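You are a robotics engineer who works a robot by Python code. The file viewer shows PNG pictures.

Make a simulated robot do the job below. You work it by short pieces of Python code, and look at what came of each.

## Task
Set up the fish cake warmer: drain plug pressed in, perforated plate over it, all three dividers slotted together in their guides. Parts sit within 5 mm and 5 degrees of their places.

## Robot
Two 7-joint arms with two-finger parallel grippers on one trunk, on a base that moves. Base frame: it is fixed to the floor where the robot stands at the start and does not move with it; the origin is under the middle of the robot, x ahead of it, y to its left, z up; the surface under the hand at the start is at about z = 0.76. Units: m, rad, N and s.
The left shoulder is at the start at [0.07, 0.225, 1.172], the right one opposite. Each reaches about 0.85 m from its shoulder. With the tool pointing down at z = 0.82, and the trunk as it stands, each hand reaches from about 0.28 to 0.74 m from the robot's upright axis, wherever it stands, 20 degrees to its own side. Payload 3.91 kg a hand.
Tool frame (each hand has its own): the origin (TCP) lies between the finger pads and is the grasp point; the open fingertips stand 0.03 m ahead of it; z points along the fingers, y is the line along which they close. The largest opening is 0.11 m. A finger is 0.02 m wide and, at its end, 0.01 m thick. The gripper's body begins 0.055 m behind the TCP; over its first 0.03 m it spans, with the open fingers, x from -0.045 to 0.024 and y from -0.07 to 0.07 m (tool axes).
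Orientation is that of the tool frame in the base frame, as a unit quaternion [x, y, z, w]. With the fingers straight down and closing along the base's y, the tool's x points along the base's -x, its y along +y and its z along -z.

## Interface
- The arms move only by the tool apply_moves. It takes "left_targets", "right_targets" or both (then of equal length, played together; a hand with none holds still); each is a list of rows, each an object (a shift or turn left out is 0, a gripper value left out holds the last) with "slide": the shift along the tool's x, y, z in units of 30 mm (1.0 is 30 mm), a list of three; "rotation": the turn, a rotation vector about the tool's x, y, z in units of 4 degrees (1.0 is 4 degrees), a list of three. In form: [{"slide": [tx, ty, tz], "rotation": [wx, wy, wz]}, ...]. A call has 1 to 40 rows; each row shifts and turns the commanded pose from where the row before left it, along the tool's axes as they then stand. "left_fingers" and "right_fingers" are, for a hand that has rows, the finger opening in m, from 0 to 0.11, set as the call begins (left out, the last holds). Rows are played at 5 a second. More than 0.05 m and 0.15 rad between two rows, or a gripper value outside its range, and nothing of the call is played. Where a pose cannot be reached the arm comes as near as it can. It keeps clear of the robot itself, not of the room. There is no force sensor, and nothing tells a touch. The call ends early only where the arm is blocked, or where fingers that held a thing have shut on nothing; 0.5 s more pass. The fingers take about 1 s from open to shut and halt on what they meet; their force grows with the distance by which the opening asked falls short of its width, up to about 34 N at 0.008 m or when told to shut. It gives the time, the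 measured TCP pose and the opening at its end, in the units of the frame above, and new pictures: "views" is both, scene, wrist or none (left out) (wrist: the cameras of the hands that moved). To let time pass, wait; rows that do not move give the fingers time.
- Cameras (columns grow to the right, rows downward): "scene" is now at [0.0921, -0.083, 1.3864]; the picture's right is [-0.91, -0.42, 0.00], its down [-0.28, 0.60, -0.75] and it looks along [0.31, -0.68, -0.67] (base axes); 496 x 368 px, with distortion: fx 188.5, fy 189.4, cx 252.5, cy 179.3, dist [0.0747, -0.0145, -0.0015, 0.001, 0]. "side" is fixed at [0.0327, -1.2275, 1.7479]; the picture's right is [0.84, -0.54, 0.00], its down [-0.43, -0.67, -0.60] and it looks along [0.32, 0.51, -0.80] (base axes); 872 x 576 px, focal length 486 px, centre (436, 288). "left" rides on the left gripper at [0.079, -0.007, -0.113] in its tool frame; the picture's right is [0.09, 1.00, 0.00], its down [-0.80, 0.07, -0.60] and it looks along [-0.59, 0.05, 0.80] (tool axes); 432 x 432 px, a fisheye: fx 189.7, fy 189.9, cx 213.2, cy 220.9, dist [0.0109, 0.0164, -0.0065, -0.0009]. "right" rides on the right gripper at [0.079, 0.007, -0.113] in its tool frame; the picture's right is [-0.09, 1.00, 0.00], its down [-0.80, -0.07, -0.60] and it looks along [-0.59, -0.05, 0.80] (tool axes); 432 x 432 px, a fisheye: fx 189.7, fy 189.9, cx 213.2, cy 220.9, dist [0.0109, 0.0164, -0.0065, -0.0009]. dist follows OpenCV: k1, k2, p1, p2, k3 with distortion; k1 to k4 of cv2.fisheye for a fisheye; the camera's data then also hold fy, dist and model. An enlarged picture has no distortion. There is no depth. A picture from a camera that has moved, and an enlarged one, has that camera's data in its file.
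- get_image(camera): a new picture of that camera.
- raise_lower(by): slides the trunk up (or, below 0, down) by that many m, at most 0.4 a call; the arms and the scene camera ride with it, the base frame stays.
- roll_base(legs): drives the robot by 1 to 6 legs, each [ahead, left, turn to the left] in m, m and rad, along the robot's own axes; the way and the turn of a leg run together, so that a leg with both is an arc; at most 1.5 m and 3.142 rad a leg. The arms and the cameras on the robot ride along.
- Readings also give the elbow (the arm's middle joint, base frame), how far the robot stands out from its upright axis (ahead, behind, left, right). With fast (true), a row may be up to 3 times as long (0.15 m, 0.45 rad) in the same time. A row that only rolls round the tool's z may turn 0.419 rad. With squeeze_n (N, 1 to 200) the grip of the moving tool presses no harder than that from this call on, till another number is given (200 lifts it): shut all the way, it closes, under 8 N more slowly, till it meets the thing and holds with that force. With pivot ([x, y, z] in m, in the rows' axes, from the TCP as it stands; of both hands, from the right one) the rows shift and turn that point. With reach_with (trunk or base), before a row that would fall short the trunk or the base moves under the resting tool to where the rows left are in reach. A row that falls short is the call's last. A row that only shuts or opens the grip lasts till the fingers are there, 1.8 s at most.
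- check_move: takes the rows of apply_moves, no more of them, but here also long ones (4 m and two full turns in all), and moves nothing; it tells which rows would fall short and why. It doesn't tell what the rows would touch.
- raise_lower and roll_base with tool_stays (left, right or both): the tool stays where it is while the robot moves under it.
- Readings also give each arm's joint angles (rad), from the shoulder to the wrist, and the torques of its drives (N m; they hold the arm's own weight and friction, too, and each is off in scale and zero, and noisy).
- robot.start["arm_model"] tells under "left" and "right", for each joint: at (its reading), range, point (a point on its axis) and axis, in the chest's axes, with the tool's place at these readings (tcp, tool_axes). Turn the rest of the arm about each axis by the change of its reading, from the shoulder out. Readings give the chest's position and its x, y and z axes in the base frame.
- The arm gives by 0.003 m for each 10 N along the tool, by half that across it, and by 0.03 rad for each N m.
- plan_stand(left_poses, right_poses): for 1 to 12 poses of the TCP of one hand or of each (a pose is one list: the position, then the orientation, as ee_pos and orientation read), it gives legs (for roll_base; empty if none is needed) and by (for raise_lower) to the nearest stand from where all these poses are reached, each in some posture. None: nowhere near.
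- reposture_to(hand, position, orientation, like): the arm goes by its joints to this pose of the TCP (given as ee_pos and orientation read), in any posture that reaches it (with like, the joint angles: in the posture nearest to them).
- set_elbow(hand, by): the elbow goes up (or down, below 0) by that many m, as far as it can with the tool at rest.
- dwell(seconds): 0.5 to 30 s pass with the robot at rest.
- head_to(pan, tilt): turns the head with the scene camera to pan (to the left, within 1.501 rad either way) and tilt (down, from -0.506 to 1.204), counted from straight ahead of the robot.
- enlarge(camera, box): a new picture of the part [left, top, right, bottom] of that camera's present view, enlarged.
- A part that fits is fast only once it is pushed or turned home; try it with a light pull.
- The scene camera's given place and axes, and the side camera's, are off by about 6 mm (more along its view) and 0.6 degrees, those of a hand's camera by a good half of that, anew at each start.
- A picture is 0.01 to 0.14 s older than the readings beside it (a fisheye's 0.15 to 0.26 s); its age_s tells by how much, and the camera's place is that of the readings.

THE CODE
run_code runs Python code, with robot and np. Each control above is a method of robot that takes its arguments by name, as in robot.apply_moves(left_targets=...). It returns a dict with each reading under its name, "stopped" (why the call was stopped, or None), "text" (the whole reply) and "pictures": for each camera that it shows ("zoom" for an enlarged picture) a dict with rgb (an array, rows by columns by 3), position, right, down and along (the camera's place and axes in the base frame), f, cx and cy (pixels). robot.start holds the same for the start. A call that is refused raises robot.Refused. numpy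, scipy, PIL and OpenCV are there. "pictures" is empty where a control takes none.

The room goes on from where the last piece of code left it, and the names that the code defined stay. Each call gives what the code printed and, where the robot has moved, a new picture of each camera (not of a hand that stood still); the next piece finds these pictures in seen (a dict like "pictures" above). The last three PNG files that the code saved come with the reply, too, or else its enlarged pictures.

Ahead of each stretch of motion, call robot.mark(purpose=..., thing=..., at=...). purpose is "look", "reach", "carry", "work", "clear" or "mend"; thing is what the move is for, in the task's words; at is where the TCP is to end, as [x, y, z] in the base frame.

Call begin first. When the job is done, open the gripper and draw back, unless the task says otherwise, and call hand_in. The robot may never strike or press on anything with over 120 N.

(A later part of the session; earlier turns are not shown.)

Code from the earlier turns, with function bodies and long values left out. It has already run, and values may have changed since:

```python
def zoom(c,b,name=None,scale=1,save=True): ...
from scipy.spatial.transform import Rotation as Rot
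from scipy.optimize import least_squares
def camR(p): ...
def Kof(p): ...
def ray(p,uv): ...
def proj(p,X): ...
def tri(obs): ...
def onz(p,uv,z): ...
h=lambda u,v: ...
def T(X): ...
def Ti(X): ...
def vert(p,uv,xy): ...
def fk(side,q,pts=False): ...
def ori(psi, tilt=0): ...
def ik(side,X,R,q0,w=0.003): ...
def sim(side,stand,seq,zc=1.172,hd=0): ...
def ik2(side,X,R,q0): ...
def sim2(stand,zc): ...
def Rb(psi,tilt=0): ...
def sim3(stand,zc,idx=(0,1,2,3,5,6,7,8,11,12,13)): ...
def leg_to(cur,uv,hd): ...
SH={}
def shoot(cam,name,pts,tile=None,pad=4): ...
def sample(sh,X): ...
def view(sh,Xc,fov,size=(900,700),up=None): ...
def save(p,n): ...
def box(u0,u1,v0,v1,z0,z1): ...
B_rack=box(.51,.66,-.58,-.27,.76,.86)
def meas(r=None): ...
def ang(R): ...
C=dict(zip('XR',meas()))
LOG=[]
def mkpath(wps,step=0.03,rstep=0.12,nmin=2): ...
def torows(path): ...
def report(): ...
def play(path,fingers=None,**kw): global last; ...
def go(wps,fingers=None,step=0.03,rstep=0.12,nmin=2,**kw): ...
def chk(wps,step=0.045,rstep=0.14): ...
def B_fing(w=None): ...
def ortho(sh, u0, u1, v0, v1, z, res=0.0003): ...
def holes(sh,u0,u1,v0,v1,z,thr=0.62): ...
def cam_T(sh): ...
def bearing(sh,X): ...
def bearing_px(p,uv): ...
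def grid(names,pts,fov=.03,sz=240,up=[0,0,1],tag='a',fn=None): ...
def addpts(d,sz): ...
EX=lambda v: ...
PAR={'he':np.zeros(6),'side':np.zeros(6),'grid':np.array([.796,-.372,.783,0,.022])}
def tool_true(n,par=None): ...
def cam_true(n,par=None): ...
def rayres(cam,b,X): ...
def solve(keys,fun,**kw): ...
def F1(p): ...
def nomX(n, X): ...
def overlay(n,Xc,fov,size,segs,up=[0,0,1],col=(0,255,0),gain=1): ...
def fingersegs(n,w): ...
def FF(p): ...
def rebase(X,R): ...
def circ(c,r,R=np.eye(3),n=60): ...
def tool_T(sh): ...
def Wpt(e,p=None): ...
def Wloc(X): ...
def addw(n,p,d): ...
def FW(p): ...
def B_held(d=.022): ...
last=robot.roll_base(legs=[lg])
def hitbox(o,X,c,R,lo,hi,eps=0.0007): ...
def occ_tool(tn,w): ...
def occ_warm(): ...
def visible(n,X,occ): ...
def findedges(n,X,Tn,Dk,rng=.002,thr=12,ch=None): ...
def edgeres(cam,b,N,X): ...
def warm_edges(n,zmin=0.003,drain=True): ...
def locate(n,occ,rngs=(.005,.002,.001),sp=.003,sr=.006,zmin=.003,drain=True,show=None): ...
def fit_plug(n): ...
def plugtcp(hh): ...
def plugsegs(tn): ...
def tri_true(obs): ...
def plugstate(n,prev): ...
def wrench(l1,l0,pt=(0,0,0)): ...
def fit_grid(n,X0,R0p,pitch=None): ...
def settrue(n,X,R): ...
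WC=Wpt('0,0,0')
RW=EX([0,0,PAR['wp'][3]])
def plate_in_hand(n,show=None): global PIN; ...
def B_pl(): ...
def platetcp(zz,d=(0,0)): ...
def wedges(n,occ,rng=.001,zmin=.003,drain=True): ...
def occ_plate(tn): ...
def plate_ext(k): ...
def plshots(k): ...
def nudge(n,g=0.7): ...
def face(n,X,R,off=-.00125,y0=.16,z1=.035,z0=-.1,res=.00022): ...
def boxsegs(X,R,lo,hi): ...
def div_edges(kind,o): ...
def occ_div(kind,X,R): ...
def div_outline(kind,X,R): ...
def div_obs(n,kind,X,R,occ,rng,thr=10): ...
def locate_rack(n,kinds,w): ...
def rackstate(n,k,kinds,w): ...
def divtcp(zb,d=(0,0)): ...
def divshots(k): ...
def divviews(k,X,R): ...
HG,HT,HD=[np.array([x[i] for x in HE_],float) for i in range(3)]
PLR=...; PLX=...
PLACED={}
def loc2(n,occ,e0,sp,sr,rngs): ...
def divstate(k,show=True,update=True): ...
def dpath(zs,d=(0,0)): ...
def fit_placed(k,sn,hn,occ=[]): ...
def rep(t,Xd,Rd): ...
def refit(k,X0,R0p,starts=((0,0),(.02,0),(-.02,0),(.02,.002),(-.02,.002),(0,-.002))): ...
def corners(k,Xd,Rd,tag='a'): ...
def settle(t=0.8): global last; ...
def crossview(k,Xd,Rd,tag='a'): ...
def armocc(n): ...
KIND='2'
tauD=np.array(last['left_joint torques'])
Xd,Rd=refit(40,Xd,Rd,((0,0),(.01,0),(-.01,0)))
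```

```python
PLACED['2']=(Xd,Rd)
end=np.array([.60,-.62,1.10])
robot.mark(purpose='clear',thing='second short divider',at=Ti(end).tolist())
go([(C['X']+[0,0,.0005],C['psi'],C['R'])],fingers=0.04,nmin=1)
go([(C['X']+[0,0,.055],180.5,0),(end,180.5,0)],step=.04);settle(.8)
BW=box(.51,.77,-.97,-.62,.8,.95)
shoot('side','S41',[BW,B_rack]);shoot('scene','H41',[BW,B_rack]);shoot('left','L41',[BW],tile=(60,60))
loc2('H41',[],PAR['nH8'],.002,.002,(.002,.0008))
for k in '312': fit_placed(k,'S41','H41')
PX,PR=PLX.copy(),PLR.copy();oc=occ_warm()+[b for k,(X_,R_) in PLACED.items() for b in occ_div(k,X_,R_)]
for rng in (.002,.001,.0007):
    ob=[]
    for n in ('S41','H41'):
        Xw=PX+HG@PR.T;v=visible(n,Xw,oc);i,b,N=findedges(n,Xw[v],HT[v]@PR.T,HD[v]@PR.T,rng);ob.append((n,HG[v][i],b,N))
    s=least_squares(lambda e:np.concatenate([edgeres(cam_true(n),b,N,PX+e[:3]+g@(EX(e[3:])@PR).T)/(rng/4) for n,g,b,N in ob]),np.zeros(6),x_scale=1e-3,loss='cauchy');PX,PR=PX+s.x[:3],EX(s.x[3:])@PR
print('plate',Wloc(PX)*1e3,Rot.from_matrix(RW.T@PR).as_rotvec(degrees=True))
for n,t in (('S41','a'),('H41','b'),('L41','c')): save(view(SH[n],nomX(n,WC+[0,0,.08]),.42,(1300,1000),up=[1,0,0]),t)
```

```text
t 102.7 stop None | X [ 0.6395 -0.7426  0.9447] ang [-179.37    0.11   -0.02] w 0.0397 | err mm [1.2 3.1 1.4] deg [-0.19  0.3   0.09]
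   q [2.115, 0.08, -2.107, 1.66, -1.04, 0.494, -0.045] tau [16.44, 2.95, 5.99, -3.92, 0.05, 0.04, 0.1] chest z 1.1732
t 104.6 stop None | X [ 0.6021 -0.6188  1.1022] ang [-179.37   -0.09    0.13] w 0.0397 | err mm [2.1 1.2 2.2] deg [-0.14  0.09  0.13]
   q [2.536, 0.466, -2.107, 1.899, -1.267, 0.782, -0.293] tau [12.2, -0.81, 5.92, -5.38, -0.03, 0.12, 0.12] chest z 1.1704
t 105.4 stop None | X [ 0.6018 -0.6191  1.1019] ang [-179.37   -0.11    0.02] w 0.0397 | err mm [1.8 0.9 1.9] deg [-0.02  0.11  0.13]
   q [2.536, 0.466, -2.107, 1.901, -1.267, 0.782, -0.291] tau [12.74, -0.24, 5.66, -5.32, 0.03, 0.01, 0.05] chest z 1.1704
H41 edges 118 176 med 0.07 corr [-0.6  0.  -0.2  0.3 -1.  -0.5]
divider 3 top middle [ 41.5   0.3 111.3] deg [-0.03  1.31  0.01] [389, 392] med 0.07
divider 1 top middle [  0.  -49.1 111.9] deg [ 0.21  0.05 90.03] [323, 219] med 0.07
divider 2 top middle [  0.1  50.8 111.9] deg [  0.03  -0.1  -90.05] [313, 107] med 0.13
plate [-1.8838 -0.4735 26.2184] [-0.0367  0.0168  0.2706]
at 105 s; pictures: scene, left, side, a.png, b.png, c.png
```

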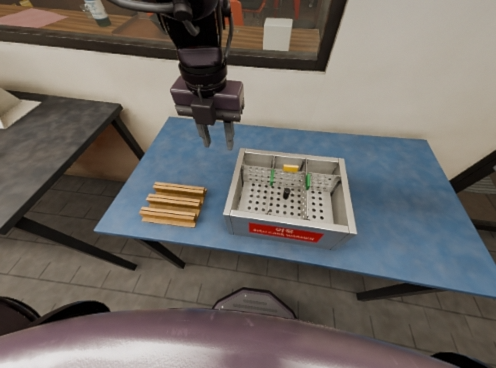

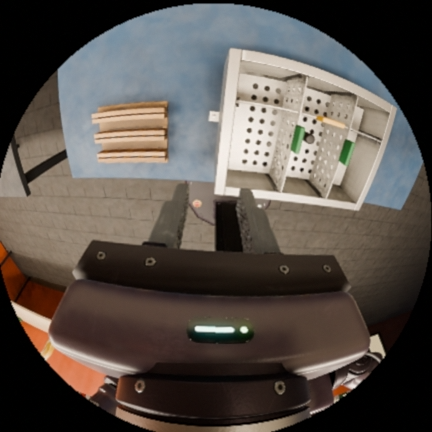

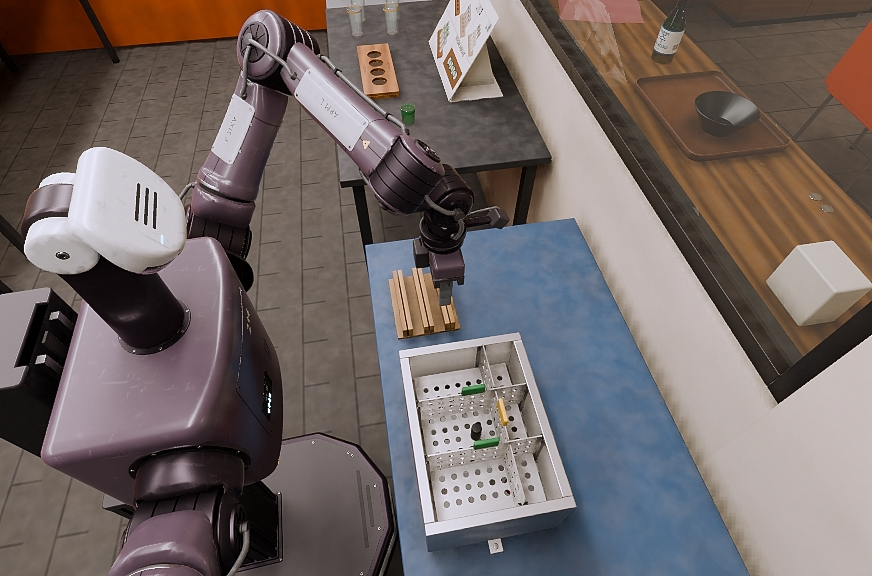

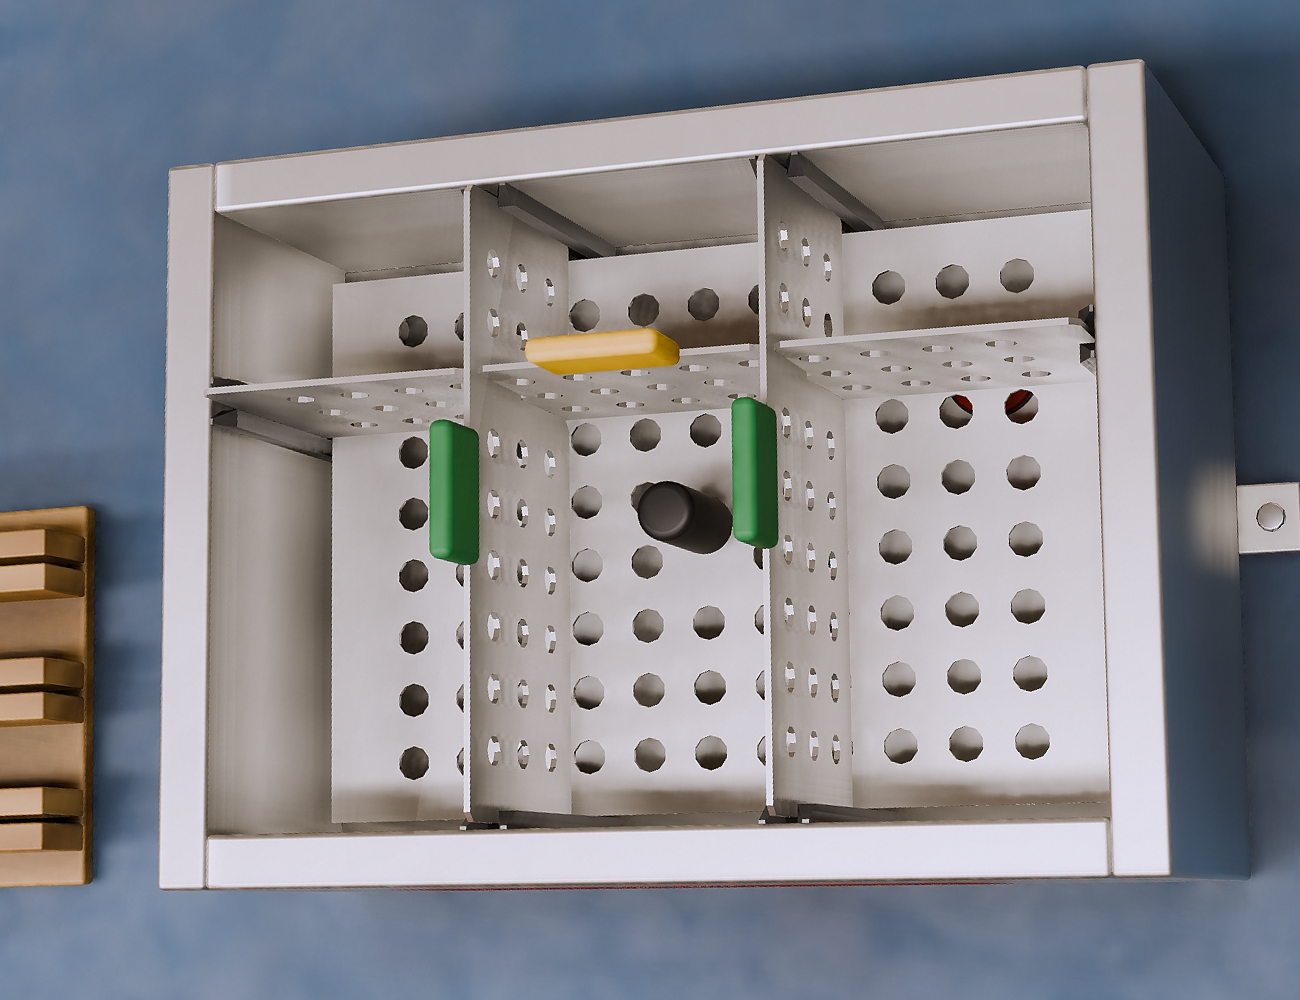

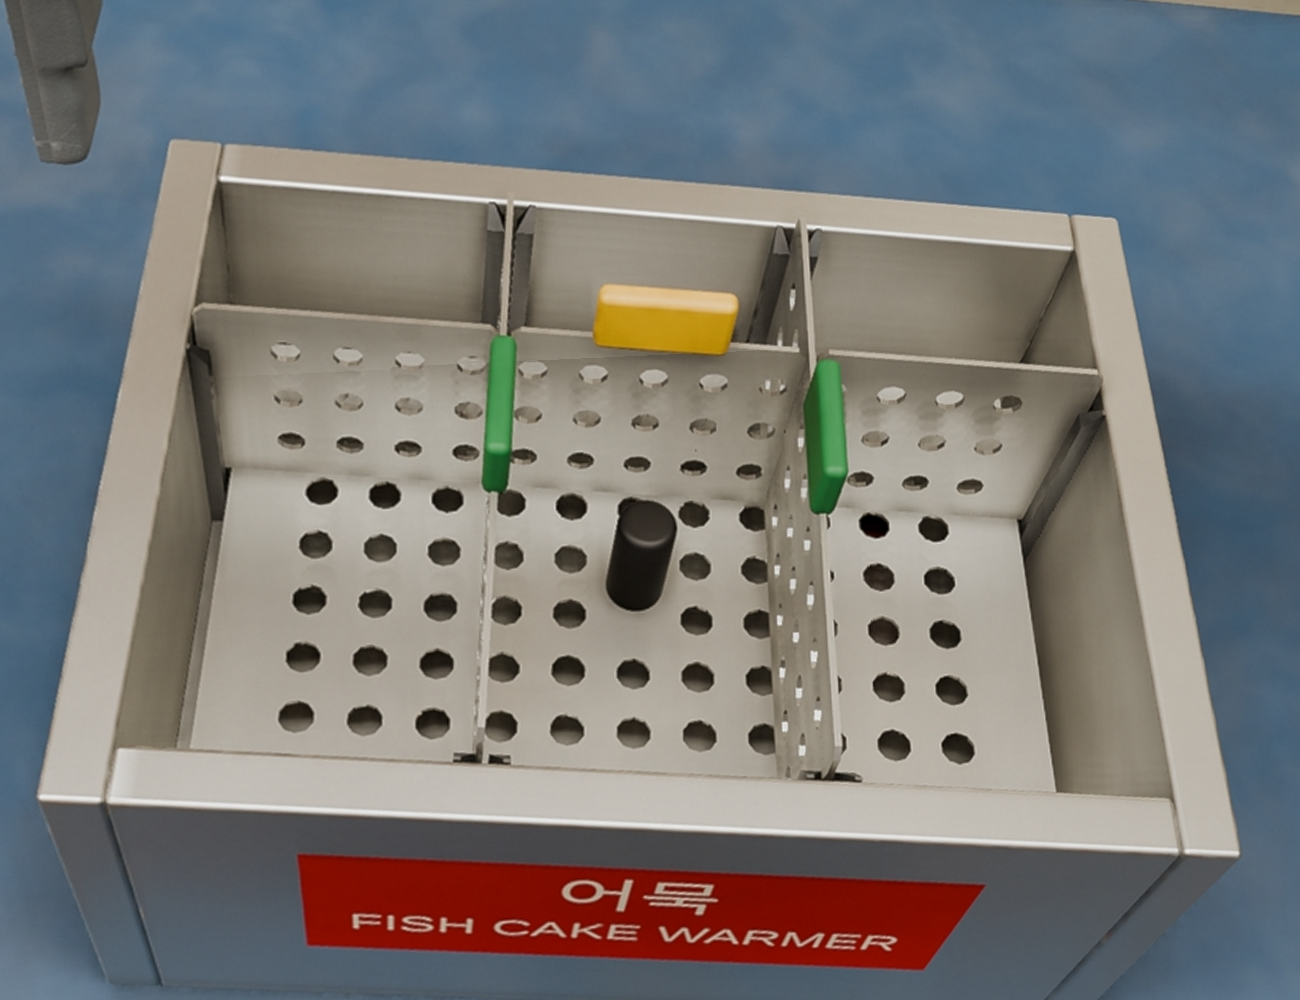

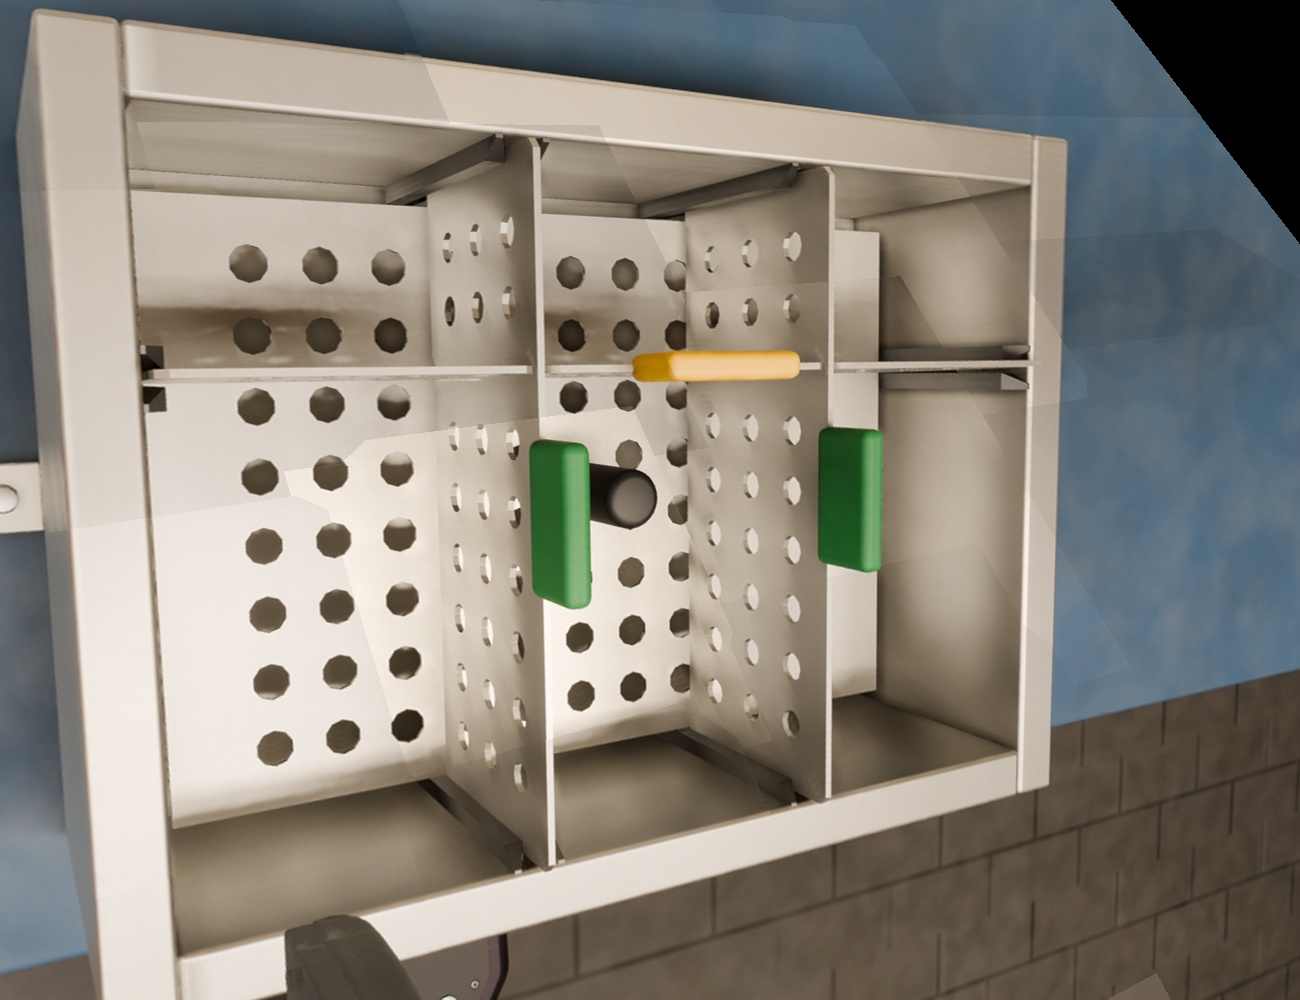

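Request:
hand_in()

```text
Handed in.
```

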